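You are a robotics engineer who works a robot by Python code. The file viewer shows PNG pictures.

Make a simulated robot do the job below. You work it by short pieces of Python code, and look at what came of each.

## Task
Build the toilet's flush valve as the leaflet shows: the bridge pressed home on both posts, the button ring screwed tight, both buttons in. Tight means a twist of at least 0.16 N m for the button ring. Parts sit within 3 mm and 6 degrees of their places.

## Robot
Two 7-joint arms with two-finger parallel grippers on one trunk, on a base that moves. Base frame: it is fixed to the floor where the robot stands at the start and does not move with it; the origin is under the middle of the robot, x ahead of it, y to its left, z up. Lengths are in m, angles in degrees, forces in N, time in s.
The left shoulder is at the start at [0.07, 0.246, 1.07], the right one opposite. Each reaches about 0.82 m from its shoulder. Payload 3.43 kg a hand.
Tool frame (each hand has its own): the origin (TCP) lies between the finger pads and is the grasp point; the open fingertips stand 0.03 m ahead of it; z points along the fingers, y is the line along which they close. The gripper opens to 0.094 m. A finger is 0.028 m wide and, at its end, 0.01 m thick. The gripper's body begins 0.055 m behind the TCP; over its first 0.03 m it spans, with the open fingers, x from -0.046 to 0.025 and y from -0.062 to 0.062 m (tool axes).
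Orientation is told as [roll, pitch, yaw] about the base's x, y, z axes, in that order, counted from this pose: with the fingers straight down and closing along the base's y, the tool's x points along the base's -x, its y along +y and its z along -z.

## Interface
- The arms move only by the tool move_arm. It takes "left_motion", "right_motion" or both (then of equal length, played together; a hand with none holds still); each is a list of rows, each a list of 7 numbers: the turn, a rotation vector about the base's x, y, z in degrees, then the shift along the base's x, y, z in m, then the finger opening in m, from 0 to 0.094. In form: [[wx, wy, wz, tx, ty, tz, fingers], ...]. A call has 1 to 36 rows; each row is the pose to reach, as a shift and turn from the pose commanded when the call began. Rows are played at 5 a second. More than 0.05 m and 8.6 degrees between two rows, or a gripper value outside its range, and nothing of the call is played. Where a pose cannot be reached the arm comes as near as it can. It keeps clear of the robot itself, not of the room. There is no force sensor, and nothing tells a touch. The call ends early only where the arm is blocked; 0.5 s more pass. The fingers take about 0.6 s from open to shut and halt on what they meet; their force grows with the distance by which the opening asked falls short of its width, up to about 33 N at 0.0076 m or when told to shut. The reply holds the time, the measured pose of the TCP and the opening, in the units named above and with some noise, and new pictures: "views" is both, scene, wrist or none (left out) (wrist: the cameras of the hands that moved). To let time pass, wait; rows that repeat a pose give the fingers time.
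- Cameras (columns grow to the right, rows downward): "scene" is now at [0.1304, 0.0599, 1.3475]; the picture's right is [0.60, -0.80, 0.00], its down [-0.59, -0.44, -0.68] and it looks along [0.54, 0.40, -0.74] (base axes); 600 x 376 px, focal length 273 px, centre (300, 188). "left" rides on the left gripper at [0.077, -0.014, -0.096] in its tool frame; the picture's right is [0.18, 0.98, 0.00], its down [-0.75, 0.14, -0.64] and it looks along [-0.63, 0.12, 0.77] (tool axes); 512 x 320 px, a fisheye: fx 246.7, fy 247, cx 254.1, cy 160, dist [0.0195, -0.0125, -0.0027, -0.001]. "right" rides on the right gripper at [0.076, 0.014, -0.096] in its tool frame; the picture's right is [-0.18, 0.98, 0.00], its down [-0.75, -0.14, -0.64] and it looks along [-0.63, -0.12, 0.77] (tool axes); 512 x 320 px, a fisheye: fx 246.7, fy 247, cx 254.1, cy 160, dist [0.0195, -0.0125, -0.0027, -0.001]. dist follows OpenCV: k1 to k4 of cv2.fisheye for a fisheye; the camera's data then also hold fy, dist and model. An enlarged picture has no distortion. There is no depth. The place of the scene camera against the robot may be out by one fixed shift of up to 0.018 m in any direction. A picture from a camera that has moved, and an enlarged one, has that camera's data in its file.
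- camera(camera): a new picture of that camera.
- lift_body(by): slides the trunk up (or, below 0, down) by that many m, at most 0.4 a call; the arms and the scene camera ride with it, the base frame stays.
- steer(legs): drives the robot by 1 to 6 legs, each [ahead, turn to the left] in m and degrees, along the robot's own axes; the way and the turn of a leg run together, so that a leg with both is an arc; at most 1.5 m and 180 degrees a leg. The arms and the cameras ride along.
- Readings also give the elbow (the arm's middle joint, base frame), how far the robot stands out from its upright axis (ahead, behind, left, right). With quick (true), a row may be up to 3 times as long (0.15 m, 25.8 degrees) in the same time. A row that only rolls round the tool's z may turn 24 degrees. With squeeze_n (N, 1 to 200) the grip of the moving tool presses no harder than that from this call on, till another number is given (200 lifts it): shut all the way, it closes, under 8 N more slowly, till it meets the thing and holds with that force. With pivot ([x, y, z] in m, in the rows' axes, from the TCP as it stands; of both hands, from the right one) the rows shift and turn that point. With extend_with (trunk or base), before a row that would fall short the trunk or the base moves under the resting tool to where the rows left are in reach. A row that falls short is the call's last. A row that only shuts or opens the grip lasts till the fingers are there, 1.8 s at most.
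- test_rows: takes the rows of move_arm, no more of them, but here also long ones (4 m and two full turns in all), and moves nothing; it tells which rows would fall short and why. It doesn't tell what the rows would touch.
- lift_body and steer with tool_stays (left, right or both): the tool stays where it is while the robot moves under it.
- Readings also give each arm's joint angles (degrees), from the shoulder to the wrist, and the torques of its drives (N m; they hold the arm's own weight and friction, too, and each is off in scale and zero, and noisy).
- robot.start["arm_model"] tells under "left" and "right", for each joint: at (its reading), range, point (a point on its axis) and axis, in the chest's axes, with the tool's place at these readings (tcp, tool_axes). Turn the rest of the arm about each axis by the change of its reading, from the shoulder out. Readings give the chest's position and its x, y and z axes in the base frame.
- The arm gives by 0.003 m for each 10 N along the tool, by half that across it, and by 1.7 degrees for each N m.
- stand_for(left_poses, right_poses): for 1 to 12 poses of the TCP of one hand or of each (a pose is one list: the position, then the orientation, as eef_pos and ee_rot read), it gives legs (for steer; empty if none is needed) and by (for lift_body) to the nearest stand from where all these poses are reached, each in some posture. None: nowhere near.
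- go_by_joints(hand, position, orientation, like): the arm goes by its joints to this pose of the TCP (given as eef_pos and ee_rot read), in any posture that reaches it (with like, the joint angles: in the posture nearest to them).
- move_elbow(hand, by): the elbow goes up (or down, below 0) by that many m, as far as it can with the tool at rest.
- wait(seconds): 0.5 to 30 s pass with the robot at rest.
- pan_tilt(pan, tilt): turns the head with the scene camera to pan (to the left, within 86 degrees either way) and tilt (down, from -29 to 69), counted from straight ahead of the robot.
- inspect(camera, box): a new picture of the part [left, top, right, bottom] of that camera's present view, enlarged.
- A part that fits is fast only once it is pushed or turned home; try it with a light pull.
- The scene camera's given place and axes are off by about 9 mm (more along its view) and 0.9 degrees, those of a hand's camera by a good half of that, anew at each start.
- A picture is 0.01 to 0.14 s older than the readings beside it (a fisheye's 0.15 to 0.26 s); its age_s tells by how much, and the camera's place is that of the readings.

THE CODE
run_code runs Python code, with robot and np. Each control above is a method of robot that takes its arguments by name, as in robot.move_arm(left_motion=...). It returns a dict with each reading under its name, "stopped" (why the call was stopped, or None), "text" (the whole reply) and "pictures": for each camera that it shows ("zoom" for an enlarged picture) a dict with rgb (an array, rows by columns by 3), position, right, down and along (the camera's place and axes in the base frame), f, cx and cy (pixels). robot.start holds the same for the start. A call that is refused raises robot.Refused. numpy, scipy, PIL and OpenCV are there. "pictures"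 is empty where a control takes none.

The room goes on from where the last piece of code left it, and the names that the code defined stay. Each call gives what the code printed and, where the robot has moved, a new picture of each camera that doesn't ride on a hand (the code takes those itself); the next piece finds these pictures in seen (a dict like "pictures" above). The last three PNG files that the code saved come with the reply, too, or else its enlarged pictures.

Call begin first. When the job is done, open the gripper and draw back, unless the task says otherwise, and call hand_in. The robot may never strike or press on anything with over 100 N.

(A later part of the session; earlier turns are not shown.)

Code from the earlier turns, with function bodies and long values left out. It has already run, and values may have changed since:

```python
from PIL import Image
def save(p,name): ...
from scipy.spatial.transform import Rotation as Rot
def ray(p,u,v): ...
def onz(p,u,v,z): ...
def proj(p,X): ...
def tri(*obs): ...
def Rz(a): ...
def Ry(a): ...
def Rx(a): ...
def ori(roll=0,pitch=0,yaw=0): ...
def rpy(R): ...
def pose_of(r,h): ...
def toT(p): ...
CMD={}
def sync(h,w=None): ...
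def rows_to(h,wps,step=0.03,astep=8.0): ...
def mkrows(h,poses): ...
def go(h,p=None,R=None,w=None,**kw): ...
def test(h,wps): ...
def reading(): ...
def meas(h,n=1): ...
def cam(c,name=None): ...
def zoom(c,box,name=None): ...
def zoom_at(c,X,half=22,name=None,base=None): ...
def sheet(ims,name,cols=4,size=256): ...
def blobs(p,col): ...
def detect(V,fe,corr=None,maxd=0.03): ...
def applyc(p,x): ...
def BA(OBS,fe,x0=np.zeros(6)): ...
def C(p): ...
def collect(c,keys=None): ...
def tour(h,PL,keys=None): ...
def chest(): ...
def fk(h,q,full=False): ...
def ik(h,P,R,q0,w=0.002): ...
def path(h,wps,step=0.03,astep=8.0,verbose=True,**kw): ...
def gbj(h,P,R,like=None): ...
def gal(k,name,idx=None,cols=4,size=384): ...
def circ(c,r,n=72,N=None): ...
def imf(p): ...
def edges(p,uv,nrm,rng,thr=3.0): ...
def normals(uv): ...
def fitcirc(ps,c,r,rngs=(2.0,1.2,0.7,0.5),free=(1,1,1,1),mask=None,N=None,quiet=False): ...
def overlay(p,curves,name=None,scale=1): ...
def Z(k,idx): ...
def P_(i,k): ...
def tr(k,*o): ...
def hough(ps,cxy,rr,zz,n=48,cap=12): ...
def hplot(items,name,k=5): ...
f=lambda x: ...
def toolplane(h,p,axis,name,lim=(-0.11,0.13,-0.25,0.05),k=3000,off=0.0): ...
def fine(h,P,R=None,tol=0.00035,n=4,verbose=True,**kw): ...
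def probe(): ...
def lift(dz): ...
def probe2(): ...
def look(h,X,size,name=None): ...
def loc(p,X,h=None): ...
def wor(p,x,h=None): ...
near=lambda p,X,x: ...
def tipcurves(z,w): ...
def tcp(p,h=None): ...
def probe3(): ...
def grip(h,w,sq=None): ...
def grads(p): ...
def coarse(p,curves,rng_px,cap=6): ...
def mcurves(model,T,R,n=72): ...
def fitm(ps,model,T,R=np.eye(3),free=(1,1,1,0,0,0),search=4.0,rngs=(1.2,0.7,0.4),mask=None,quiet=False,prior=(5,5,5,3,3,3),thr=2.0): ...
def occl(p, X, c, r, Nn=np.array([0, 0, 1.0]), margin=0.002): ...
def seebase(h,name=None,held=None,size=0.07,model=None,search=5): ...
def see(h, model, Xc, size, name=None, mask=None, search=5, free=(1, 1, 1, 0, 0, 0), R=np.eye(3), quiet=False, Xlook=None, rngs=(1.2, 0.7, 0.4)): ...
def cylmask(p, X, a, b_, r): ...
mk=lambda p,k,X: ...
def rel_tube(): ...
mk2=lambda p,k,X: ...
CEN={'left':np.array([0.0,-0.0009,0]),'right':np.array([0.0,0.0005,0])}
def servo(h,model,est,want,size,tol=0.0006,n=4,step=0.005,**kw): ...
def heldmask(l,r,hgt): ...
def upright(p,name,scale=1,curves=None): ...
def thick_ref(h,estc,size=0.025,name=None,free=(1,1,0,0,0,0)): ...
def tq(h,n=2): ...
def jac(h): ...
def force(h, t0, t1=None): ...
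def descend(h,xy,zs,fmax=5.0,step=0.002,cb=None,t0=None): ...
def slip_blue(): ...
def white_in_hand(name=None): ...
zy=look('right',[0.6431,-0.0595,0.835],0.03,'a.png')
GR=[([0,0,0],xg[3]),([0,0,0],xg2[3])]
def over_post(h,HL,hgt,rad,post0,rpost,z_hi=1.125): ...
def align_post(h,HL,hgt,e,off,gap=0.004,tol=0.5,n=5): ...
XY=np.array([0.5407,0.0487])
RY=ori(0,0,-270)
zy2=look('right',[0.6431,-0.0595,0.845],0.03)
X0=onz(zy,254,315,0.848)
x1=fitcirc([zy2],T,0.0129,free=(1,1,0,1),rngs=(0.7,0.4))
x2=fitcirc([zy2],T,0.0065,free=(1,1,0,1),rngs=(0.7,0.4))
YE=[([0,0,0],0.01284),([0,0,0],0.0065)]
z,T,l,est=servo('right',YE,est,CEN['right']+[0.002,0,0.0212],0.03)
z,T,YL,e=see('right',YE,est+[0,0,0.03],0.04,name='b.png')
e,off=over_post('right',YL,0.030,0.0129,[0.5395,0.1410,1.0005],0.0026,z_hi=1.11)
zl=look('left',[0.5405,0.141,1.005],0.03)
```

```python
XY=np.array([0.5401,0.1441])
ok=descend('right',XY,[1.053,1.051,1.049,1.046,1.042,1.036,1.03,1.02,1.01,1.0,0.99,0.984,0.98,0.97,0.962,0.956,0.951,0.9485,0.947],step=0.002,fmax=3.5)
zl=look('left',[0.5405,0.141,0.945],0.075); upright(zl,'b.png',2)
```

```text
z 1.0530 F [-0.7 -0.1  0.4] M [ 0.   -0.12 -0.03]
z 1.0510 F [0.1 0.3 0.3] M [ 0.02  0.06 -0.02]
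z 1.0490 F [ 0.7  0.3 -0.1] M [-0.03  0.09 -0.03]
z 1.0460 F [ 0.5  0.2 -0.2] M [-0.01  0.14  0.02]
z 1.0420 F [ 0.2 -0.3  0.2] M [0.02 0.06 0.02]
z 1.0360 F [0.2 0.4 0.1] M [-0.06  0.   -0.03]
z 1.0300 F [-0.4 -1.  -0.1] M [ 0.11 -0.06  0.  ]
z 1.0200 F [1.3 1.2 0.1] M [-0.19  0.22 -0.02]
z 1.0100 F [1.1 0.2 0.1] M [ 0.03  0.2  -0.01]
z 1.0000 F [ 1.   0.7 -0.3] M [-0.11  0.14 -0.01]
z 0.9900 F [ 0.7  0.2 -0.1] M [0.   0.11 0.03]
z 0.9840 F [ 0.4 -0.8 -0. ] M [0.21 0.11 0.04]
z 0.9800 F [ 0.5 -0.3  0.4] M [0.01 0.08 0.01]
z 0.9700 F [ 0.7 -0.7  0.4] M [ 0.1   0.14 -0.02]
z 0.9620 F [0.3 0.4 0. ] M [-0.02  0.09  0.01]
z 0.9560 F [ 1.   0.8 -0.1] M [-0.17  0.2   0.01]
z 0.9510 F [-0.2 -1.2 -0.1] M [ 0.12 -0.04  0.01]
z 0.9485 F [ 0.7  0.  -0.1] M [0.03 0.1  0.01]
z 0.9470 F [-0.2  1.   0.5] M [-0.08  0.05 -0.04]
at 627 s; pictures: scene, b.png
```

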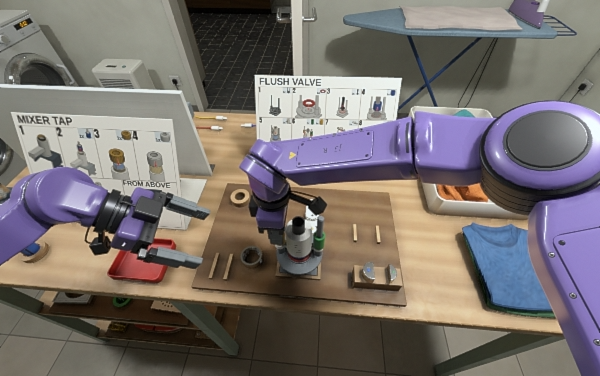

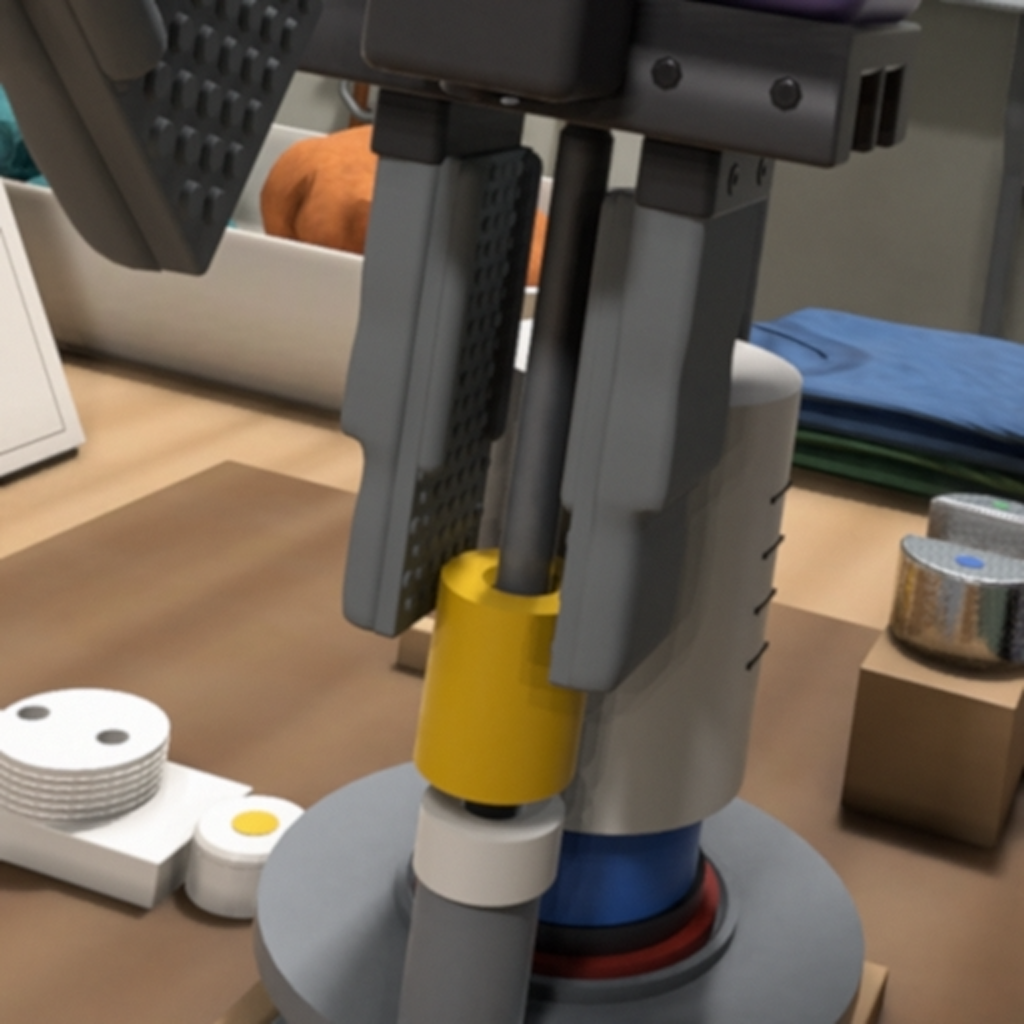

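```python
grip('right',0.034)
go('right',[XY[0],XY[1],1.07],step=0.008,verbose=False)
zl=look('left',[0.5405,0.12,0.92],0.075); upright(zl,'b.png')
RB=ori(0,0,-178.4)
path('right',[([0.62,0.09,1.07],RB,0.06),([0.6657,0.0733,1.06],None,None),([0.6657,0.0733,0.93],None,None)],step=0.015,astep=7)
BR=[([0,0,0],0.0185),([0.045,0,-0.009],0.005),([-0.045,0,-0.009],0.005),([0.045,0,-0.009],0.0117),([-0.045,0,-0.009],0.0117)]
reading(); b=C(cam('right')); X0=wor(b,CMD['right'][1].T@(np.array([0.6657,0.0733,0.8395])-CMD['right'][0])); z=look('right',X0,0.07)
T,Rb=fitm(z,BR,X0,R=Rz(1.6),free=(1,1,1,0,0,1))
for c_,r_ in BR: fitcirc([z],T+Rb@c_,r_,free=(1,1,0,1),rngs=(0.5,0.3))
overlay(z,mcurves(BR,T,Rb),'a.png',2); print(loc(z,T)*1000,Rot.from_matrix(Rb).as_rotvec(degrees=True))
```

```text
right width 0.0335
right at [0.6667 0.0747 0.9292] rpy [  -0.1   -0.3 -178.3] w 0.0598 err mm [ 1.   1.4 -0.8] J [99.0, -1.4, 61.0, 58.6, 90.1, 84.0, 27.3]
fit d [-1.91 -2.27 -2.68  0.    0.   -0.38] n [67, 72, 72, 53, 67] med 0.065
c [0.6651 0.0731 0.837 ] dia mm 36.93 n 68 med 0.05
c [0.7101 0.074  0.828 ] dia mm 9.94 n 72 med 0.02
c [0.62   0.0721 0.828 ] dia mm 9.94 n 72 med 0.02
c [0.7102 0.074  0.828 ] dia mm 23.13 n 53 med 0.02
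c [0.6201 0.0721 0.828 ] dia mm 23.31 n 65 med 0.07
[-1.9601  2.2258 93.1859] [0.     0.     1.2223]
at 638 s; pictures: scene, b.png, a.png
```

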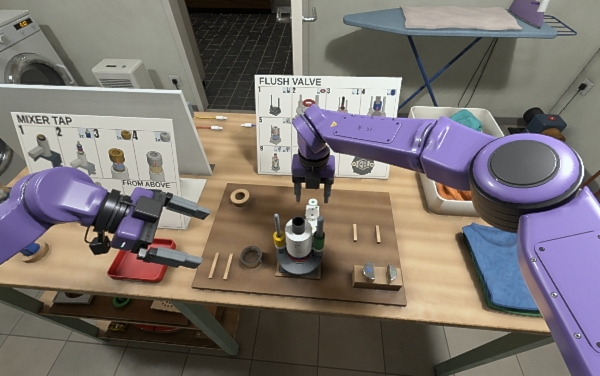

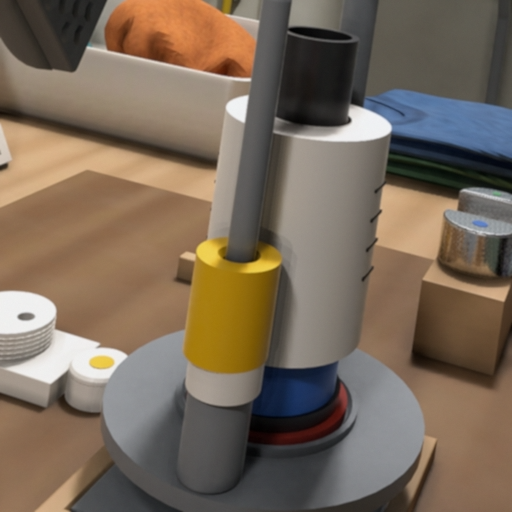

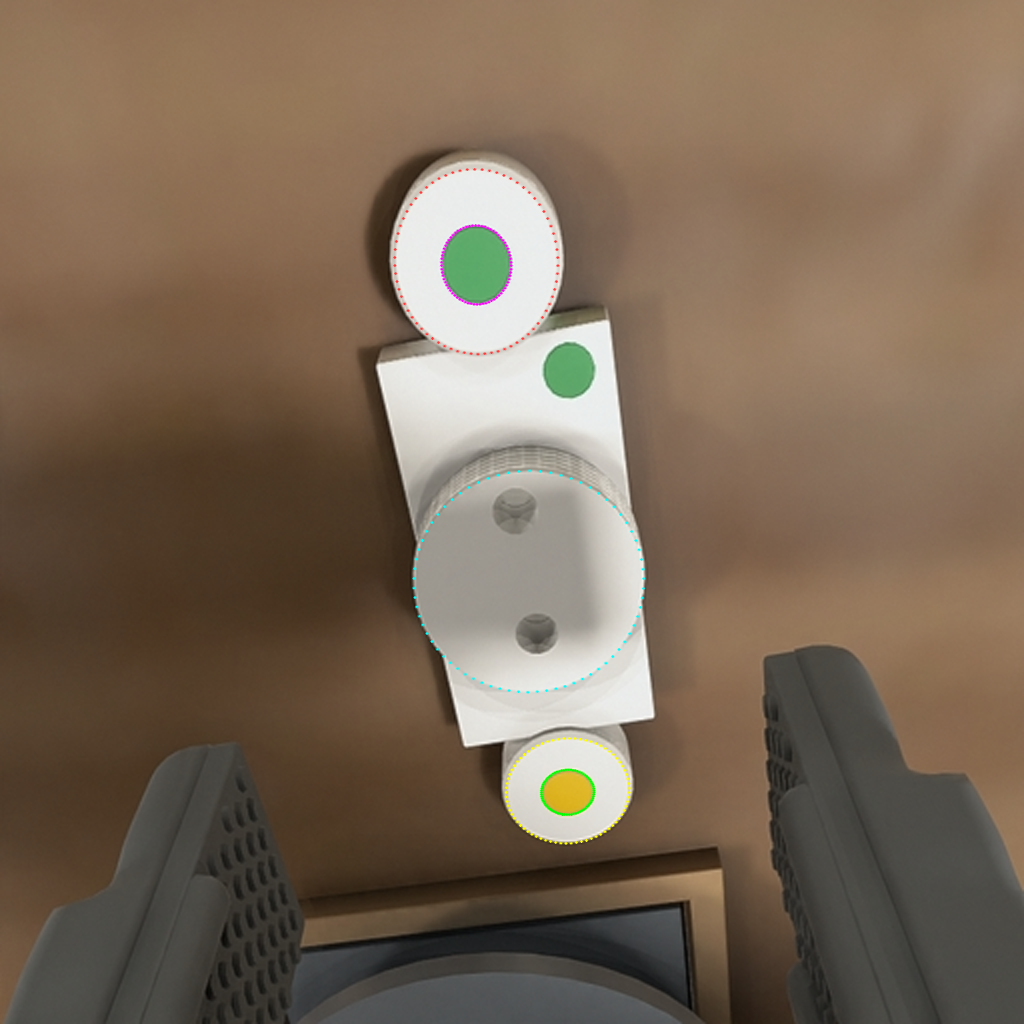

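```python
BR=[([0,0,0],0.01847),([0.045,0,-0.009],0.00497),([-0.045,0,-0.009],0.00497),([0.045,0,-0.009],0.01157),([-0.045,0,-0.009],0.01157)]
est=CMD['right'][0]+CMD['right'][1]@loc(z,T)
go('right',[est[0],est[1],0.885],ori(0,0,-178.8),step=0.008,verbose=False)
z,T,l,est=see('right',BR,est,0.07,R=Rz(1.2),free=(1,1,1,0,0,1))
z,T,l,est=servo('right',BR,est,CEN['right']+[0,0,0.0105],0.07,R=Rz(1.2),free=(1,1,1,0,0,1))
grip('right',0.044); grip('right',0.0,30)
go('right',CMD['right'][0]+[0,0,0.03],step=0.006)
def bridge_in_hand(name=None,quiet=False):
    reading(); b=C(cam('right')); z=look('right',wor(b,BRL+[0.01,0,0]),0.075); P,R=tcp(z)
    T,Rb=fitm(z,BR,wor(z,BRL),R=R@BRR,free=(1,1,1,1,1,1),search=0,quiet=True,rngs=(1.5,1.0,0.6,0.4))
    if name: overlay(z,mcurves(BR,T,Rb),name,2)
    l=loc(z,T); Rl_=R.T@Rb
    if not quiet: print('bridge in hand',(l*1000).round(2),Rot.from_matrix(Rl_@np.diag([1,-1,-1.])).as_rotvec(degrees=True).round(2))
    return l,Rl_
BRL=l.copy(); BRR=np.diag([1,-1,-1.])
BRL,BRR=bridge_in_hand('a.png')
```

```text
fit d [0.45 0.77 0.35 0.   0.   0.06] n [67, 72, 72, 48, 64] med 0.060
cmd [0.6638 0.071  0.885 ] loc [ 0.47 -0.77 47.84] est [0.6643 0.0718 0.8372] tq [20.01, 1.71, 5.39, -2.28, -0.06, -0.06, -0.06]
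cmd [0.6642 0.0723 0.8477] loc [-0.56  0.92 10.27] est [0.6637 0.0714 0.8374] tq [20.54, 1.54, 5.15, -2.25, -0.12, -0.09, -0.04]
right width 0.0436
right width 0.0357
right at [0.6645 0.0716 0.8766] rpy [  -0.1   -0.1 -178.7] w 0.0357 err mm [ 0.2 -0.7 -1.1] J [92.8, -2.8, 58.8, 55.5, 89.4, 78.4, 29.3]
bridge in hand [-0.83  0.22  9.76] [ 0.2  -0.   -0.13]
at 647 s; pictures: scene, a.png
```

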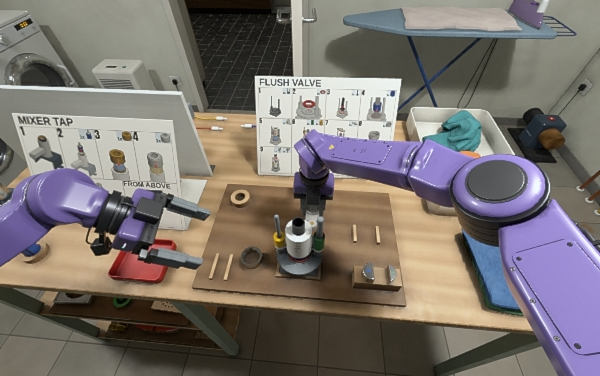

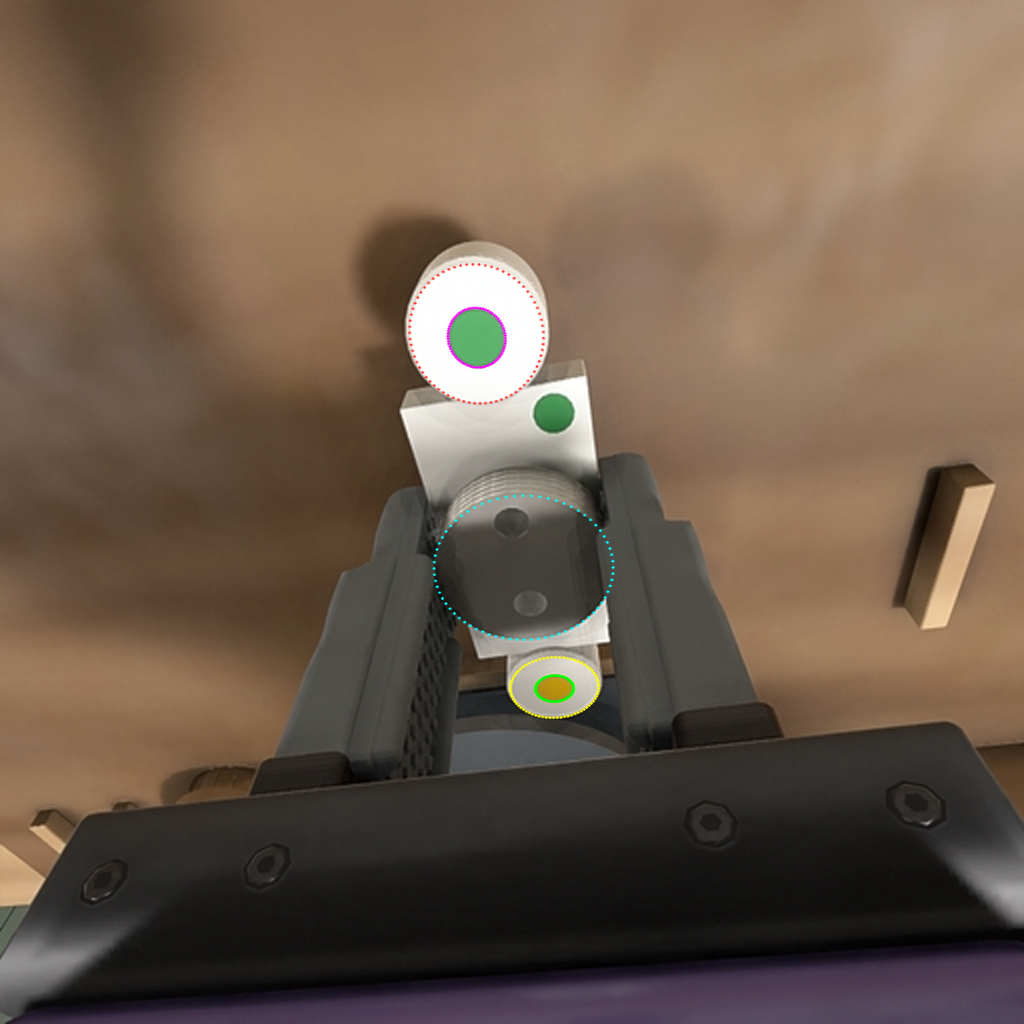

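```python
RB2=ori(0,0,-269.6)
path('right',[([0.6642,0.0723,1.10],None,None),([0.61,0.085,1.11],RB2,None),([0.5403,0.0968,1.11],None,None)],step=0.015,astep=5)
go('left',[0.465,0.28,0.985],verbose=False); reading()
zl=look('left',[0.5405,0.096,1.06],0.06); upright(zl,'b.png',2)
b=C(cam('right','a.png'))
```

```text
right at [0.5404 0.0983 1.1092] rpy [-0.3  0.3 90.4] w 0.0357 err mm [ 0.1  1.5 -0.8] J [126.4, 6.9, 68.6, 88.7, 99.5, 92.8, 132.3]
at 658 s; pictures: scene, b.png, a.png
```

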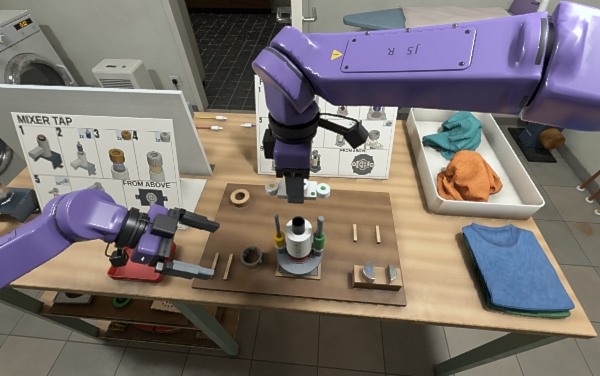

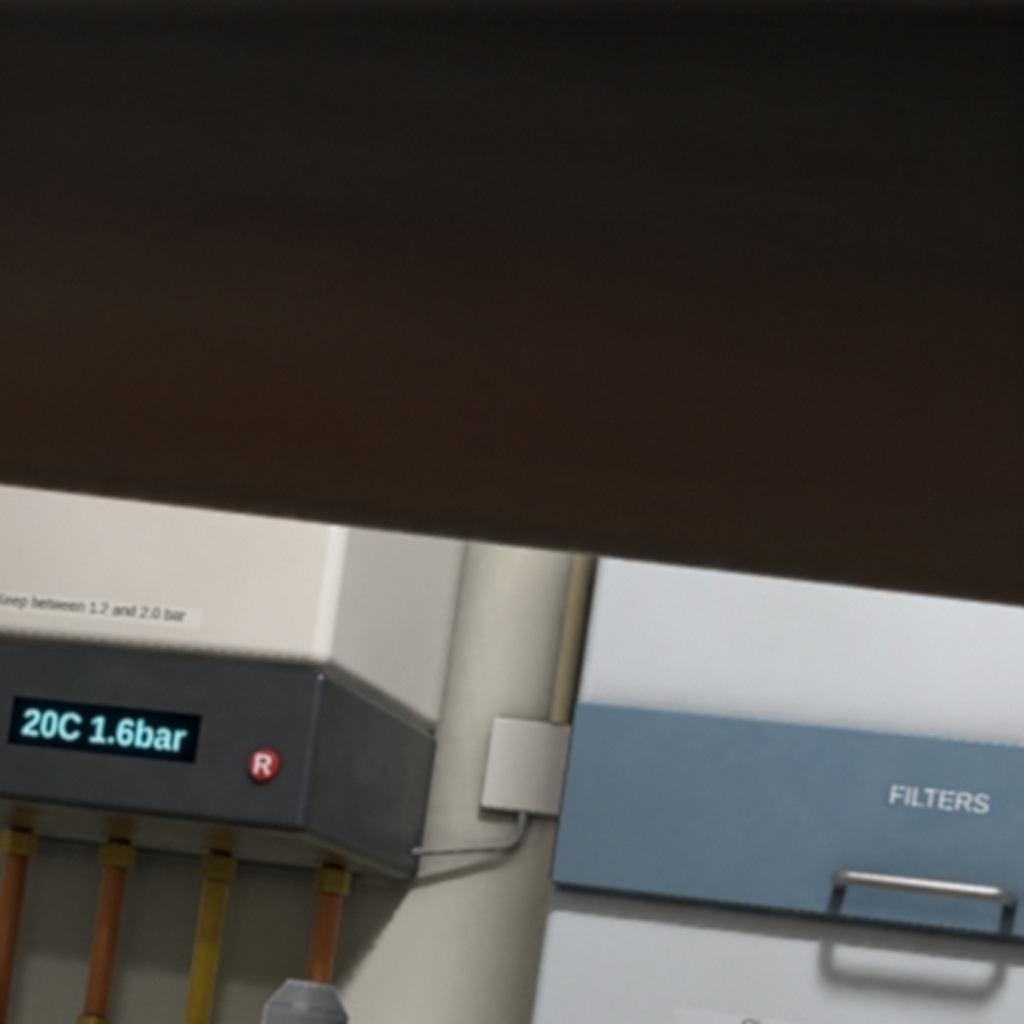

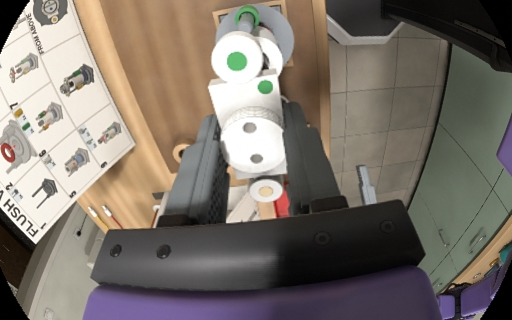

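```python
LOBS2=Rz(12)@Rx(-66)@ori(0,0,270)
test('left',[([0.475,0.26,1.04],LOBS2,None)])
go('left',[0.475,0.26,1.04],LOBS2,astep=5); reading()
zl=look('left',[0.5405,0.096,1.05],0.055); upright(zl,'b.png',2)
zl=look('left',[0.5405,0.10,1.08],0.03); upright(zl,'a.png',2)
```

```text
every row is in reach
left at [0.4757 0.2594 1.0401] rpy [  0.6 -65.9 -78.5] w 0.0914 err mm [ 0.7 -0.6  0.1] J [134.9, 107.3, 35.9, 132.0, 116.0, 60.5, 94.8]
at 660 s; pictures: scene, b.png, a.png
```

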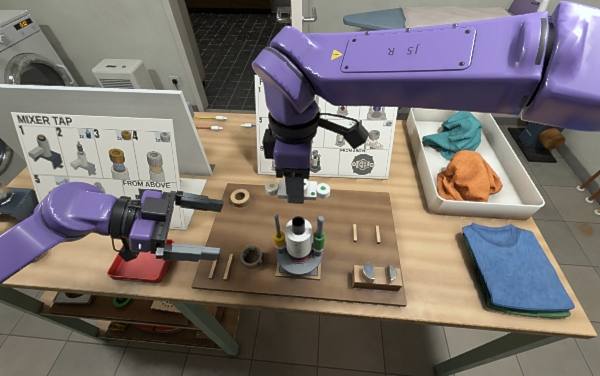

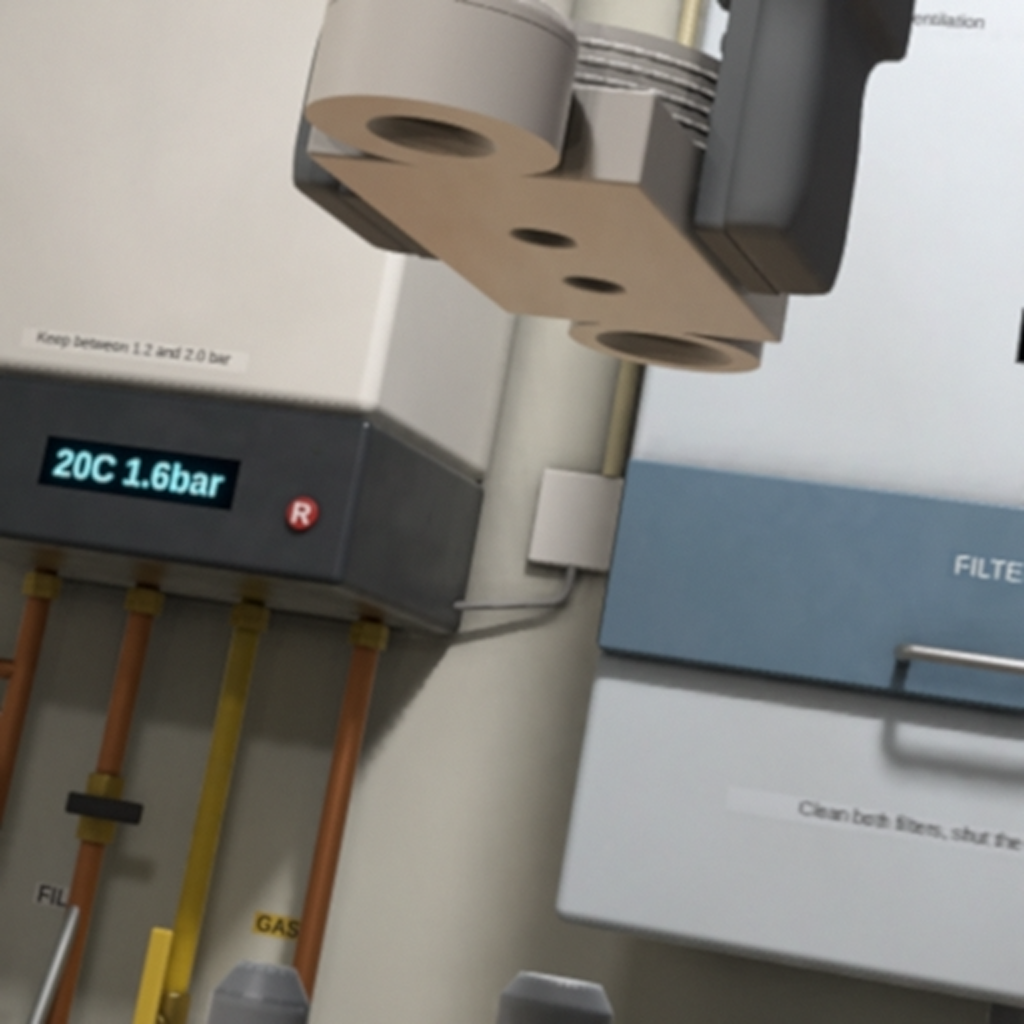

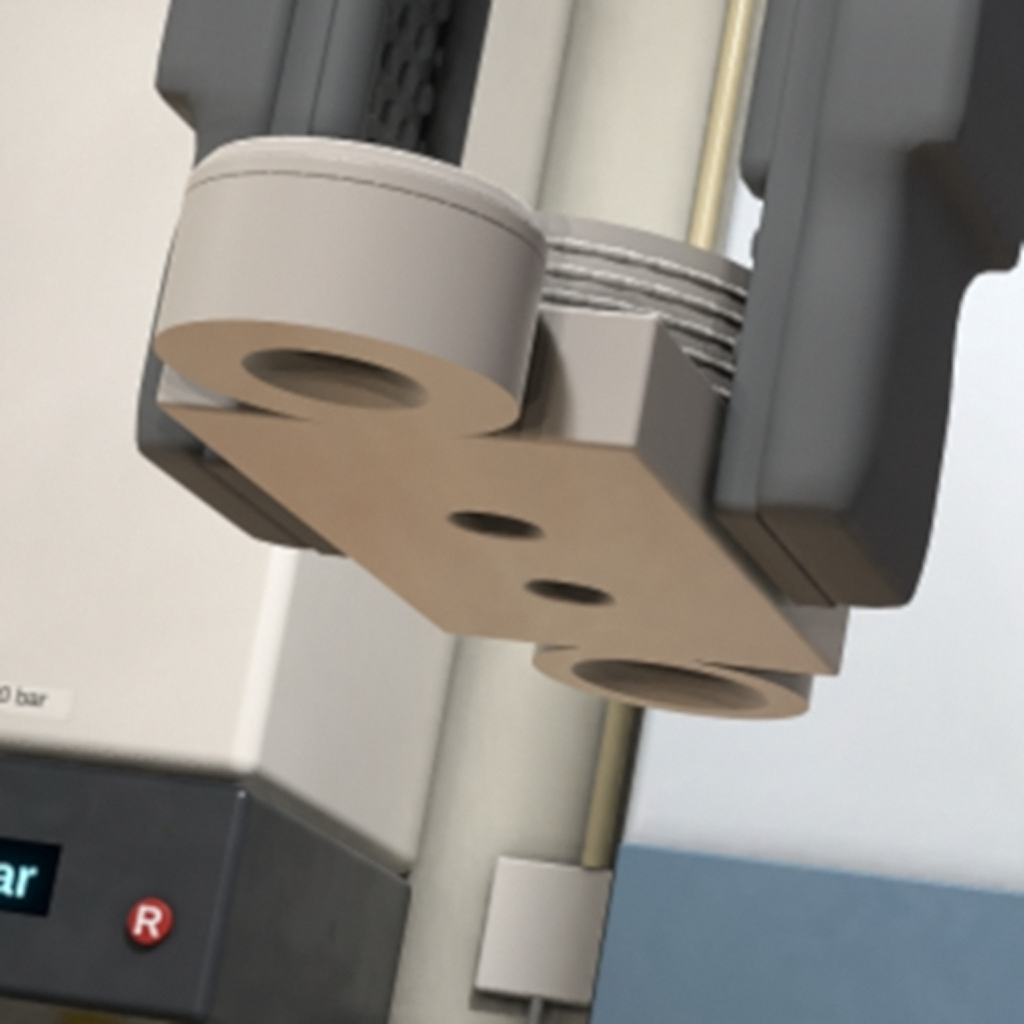

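```python
go('right',[0.5402,0.0958,1.037],step=0.008); reading()
zl=look('left',[0.5405,0.096,1.005],0.033); upright(zl,'b.png',2)
zs=C(zoom('scene',[262,192,338,240],'c.png'))
b=C(cam('right')); z=look('right',wor(b,[0.03,0,0.07]),0.06); overlay(z,[],'a.png',2)
```

```text
right at [0.54   0.0956 1.0356] rpy [-0.2  0.3 90.4] w 0.0357 err mm [-0.2 -0.2 -1.4] J [119.7, 6.5, 65.4, 92.3, 96.0, 84.0, 139.1]
at 663 s; pictures: scene, b.png, c.png, a.png
```

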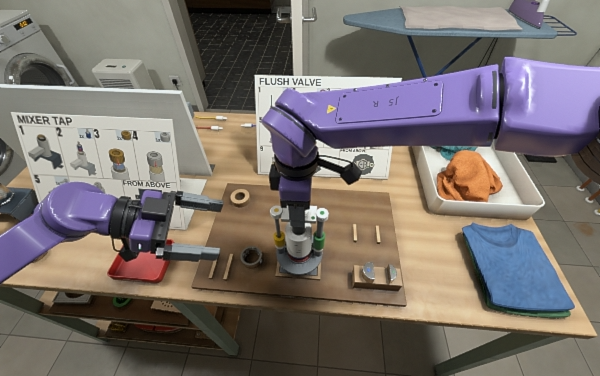

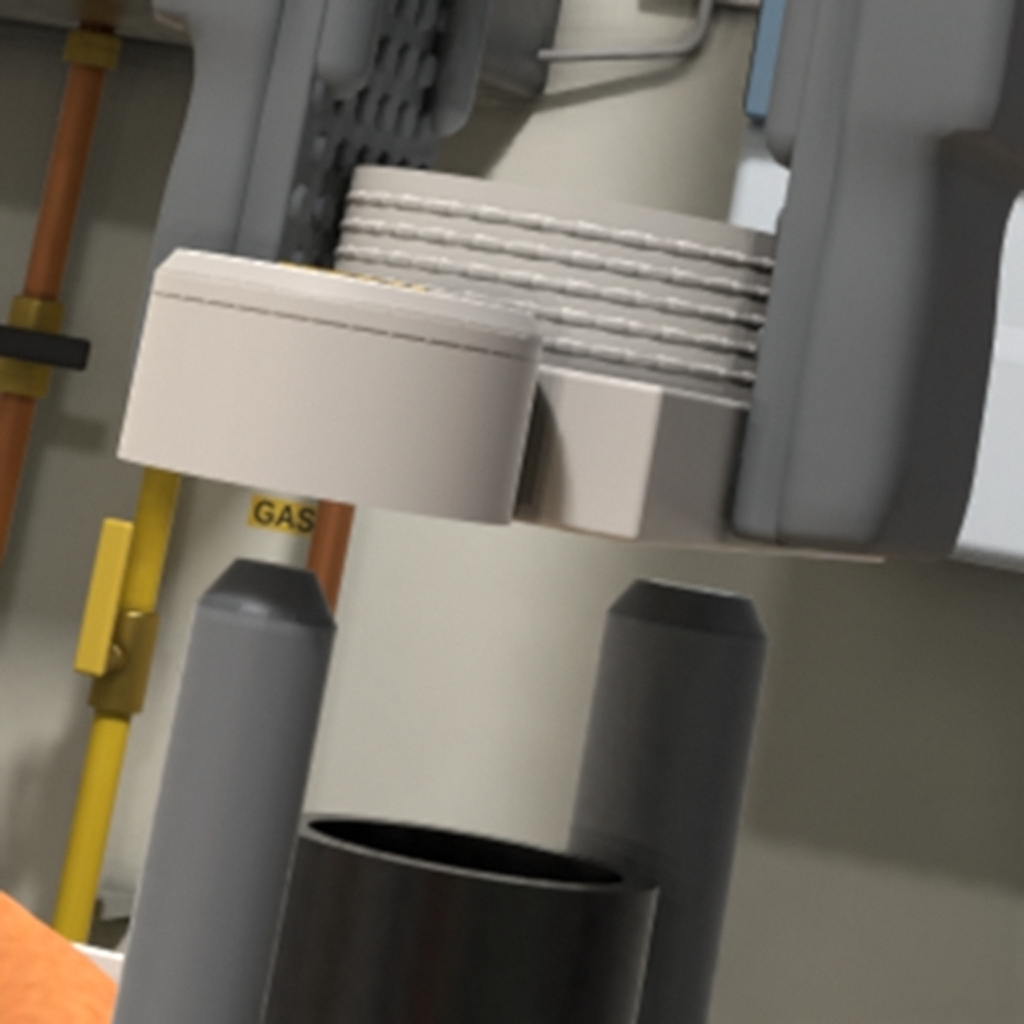

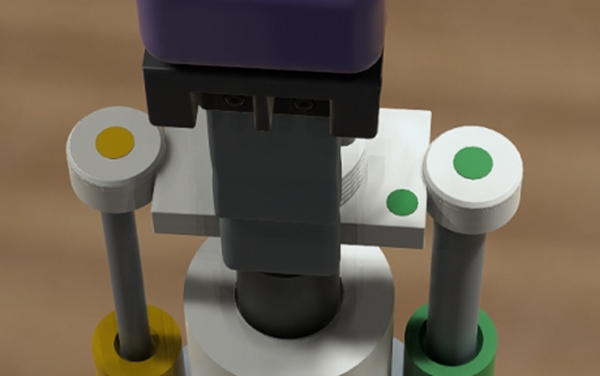

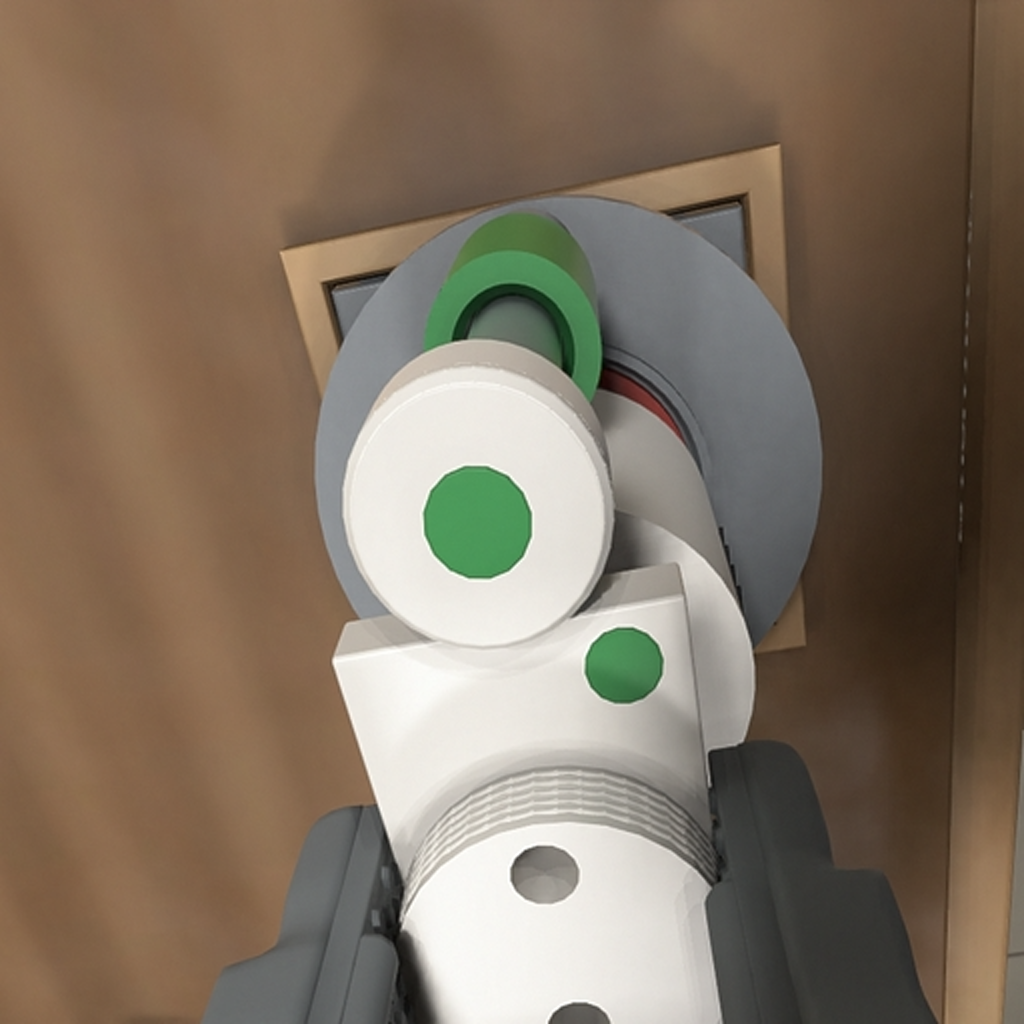

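```python
def green_end():
    reading(); b=C(cam('right')); z=look('right',wor(b,[0.045,0,0.06]),0.035)
    D=wor(z,BRL+BRR@[0.045,0,-0.009]); hm=lambda p,k,X:~(occl(p,X,D,0.0125,margin=0.001)|occl(p,X,D-[0,0,0.0135],0.0125,margin=0.001))
    zc=CMD['right'][0][2]; X0=wor(z,[0.044,0,zc-0.9340])
    T,_=fitm(z,GR,X0,free=(1,1,0,0,0,0),mask=hm,search=3,quiet=True); print('green dot - sleeve',((D-T)*1000).round(2))
    overlay(z,mcurves(GR,T,np.eye(3))+[circ(D,0.005)],'a.png',2)
green_end()
go('right',[0.5413,0.0972,1.036],verbose=False); green_end()
zl=look('left',[0.5405,0.096,1.005],0.033); upright(zl,'b.png',2)
zs=C(zoom('scene',[262,192,338,240],'c.png'))
```

```text
green dot - sleeve [-0.34 -1.67 84.24]
green dot - sleeve [ 1.01 -0.01 83.24]
at 664 s; pictures: scene, a.png, b.png, c.png
```

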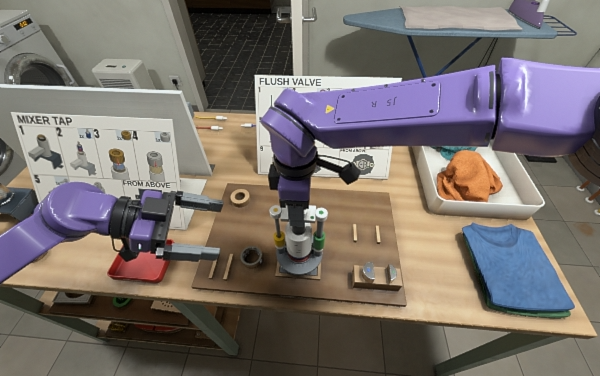

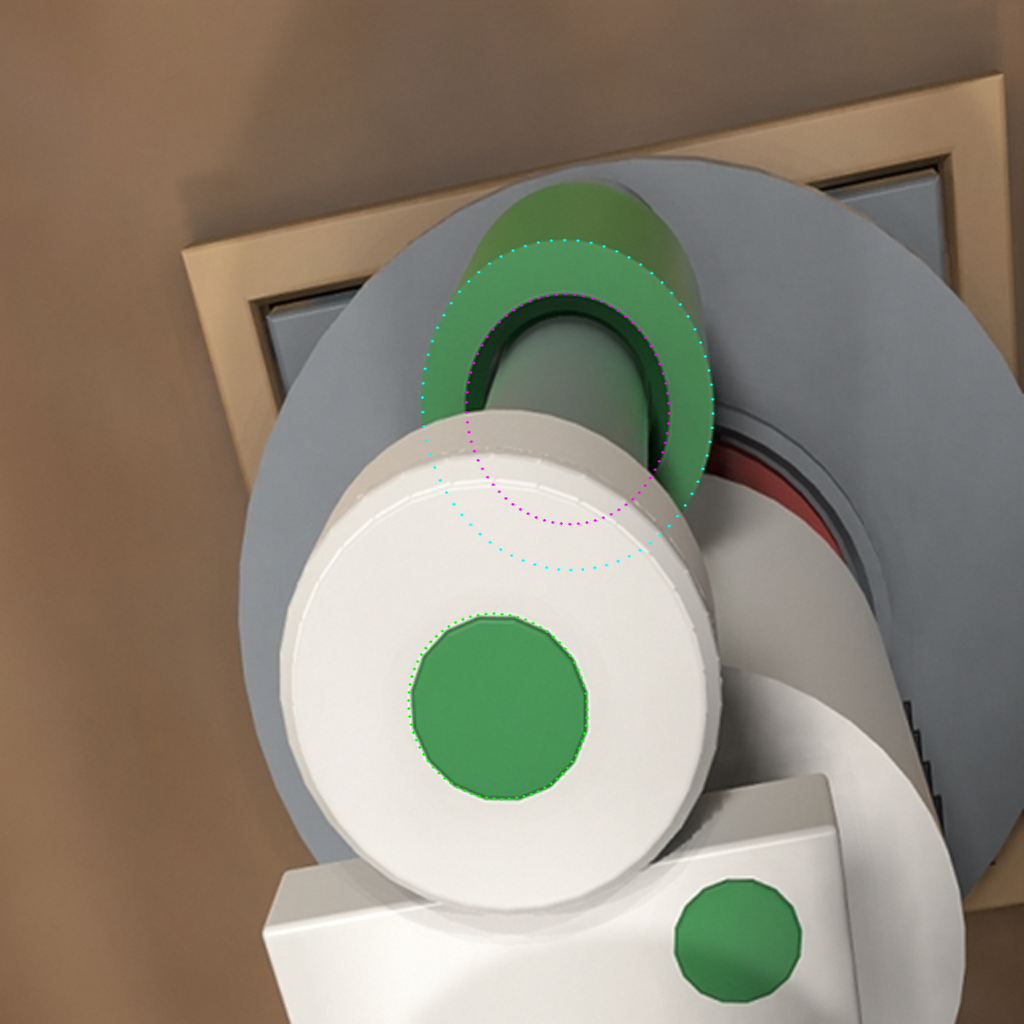

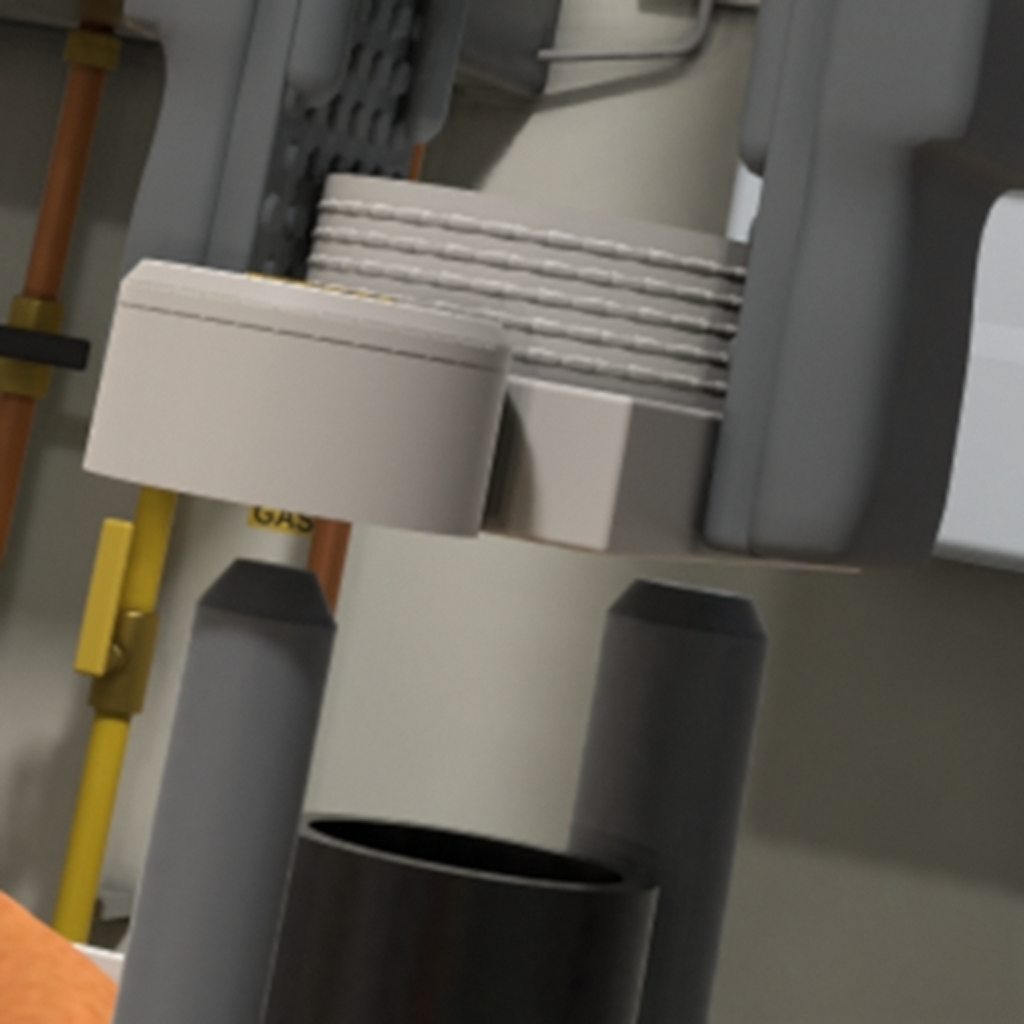

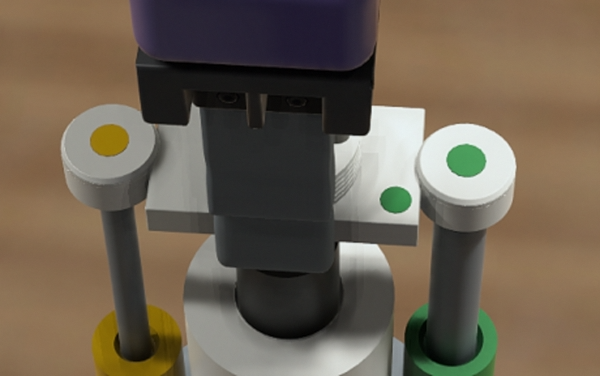

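```python
BOXL=None
b=C(cam('left')); u,v=proj(b,[0.5405,0.096,1.003])[0]; BOXL=[u-30,v-30,u+30,v+30]
def sideimg(): 
    p=C(zoom('left',BOXL)); return p,np.ascontiguousarray(p['rgb'][::-1,::-1])
p0,im0=sideimg(); Image.fromarray(im0).save('a.png'); print(p0['f'],np.linalg.norm(p0['position']-[0.54,0.141,1.0]))
XY=np.array([0.5409,0.0972]); go('right',[XY[0],XY[1],1.035],ori(0,0,-269.9),verbose=False)
T0=tq('right',4)
SEQ=[]
def cb():
    p,im=sideimg(); SEQ.append(im); bridge_in_hand()
ok=descend('right',XY,[1.033,1.0315,1.030,1.0285,1.027,1.0255,1.024,1.0225,1.021,1.0195],step=0.001,fmax=8,cb=cb,t0=T0)
sheet(SEQ,'b.png',4,384)
```

```text
1910.0 0.25345830950535736
z 1.0330 F [-0.5 -0.5 -0.1] M [ 0.05 -0.12  0.01] bridge in hand [-0.81  0.3   9.65] [ 0.57  0.41 -0.05]
z 1.0315 F [0.5 0.1 0.1] M [ 0.    0.1  -0.02] bridge in hand [-0.73  0.32  9.5 ] [ 0.48  0.5  -0.06]
z 1.0300 F [ 0.1 -0.1 -0.5] M [ 0.06  0.02 -0.02] bridge in hand [-0.73  0.32  9.48] [ 0.49  0.51 -0.06]
z 1.0285 F [ 0.2  0.1 -0.3] M [-0.05  0.01  0.01] bridge in hand [-0.79  0.3   9.61] [ 0.38  0.46 -0.07]
z 1.0270 F [0.6 0.1 0.1] M [-0.    0.09 -0.02] bridge in hand [-0.81  0.28  9.65] [ 0.47  0.42 -0.04]
z 1.0255 F [-0.4 -0.4 -0.3] M [ 0.05 -0.09  0.01] bridge in hand [-0.8   0.27  9.63] [0.53 0.41 0.  ]
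z 1.0240 F [-0.2  0.5  0.7] M [0.07 0.01 0.03] bridge in hand [-0.76  0.3   9.54] [0.59 0.47 0.01]
z 1.0225 F [-0.1 -0.5 -0.1] M [ 0.05  0.01 -0.01] bridge in hand [-0.71  0.3   9.44] [0.64 0.5  0.  ]
z 1.0210 F [-0.6 -0.9  2.5] M [0.17 0.18 0.03] bridge in hand [-0.75  0.3   9.51] [0.65 0.45 0.01]
z 1.0195 F [-1.6 -0.9  5.5] M [ 0.01  0.09 -0.01] bridge in hand [-0.71  0.32  9.45] [ 0.65  0.49 -0.  ]
at 689 s; pictures: scene, a.png, b.png
```

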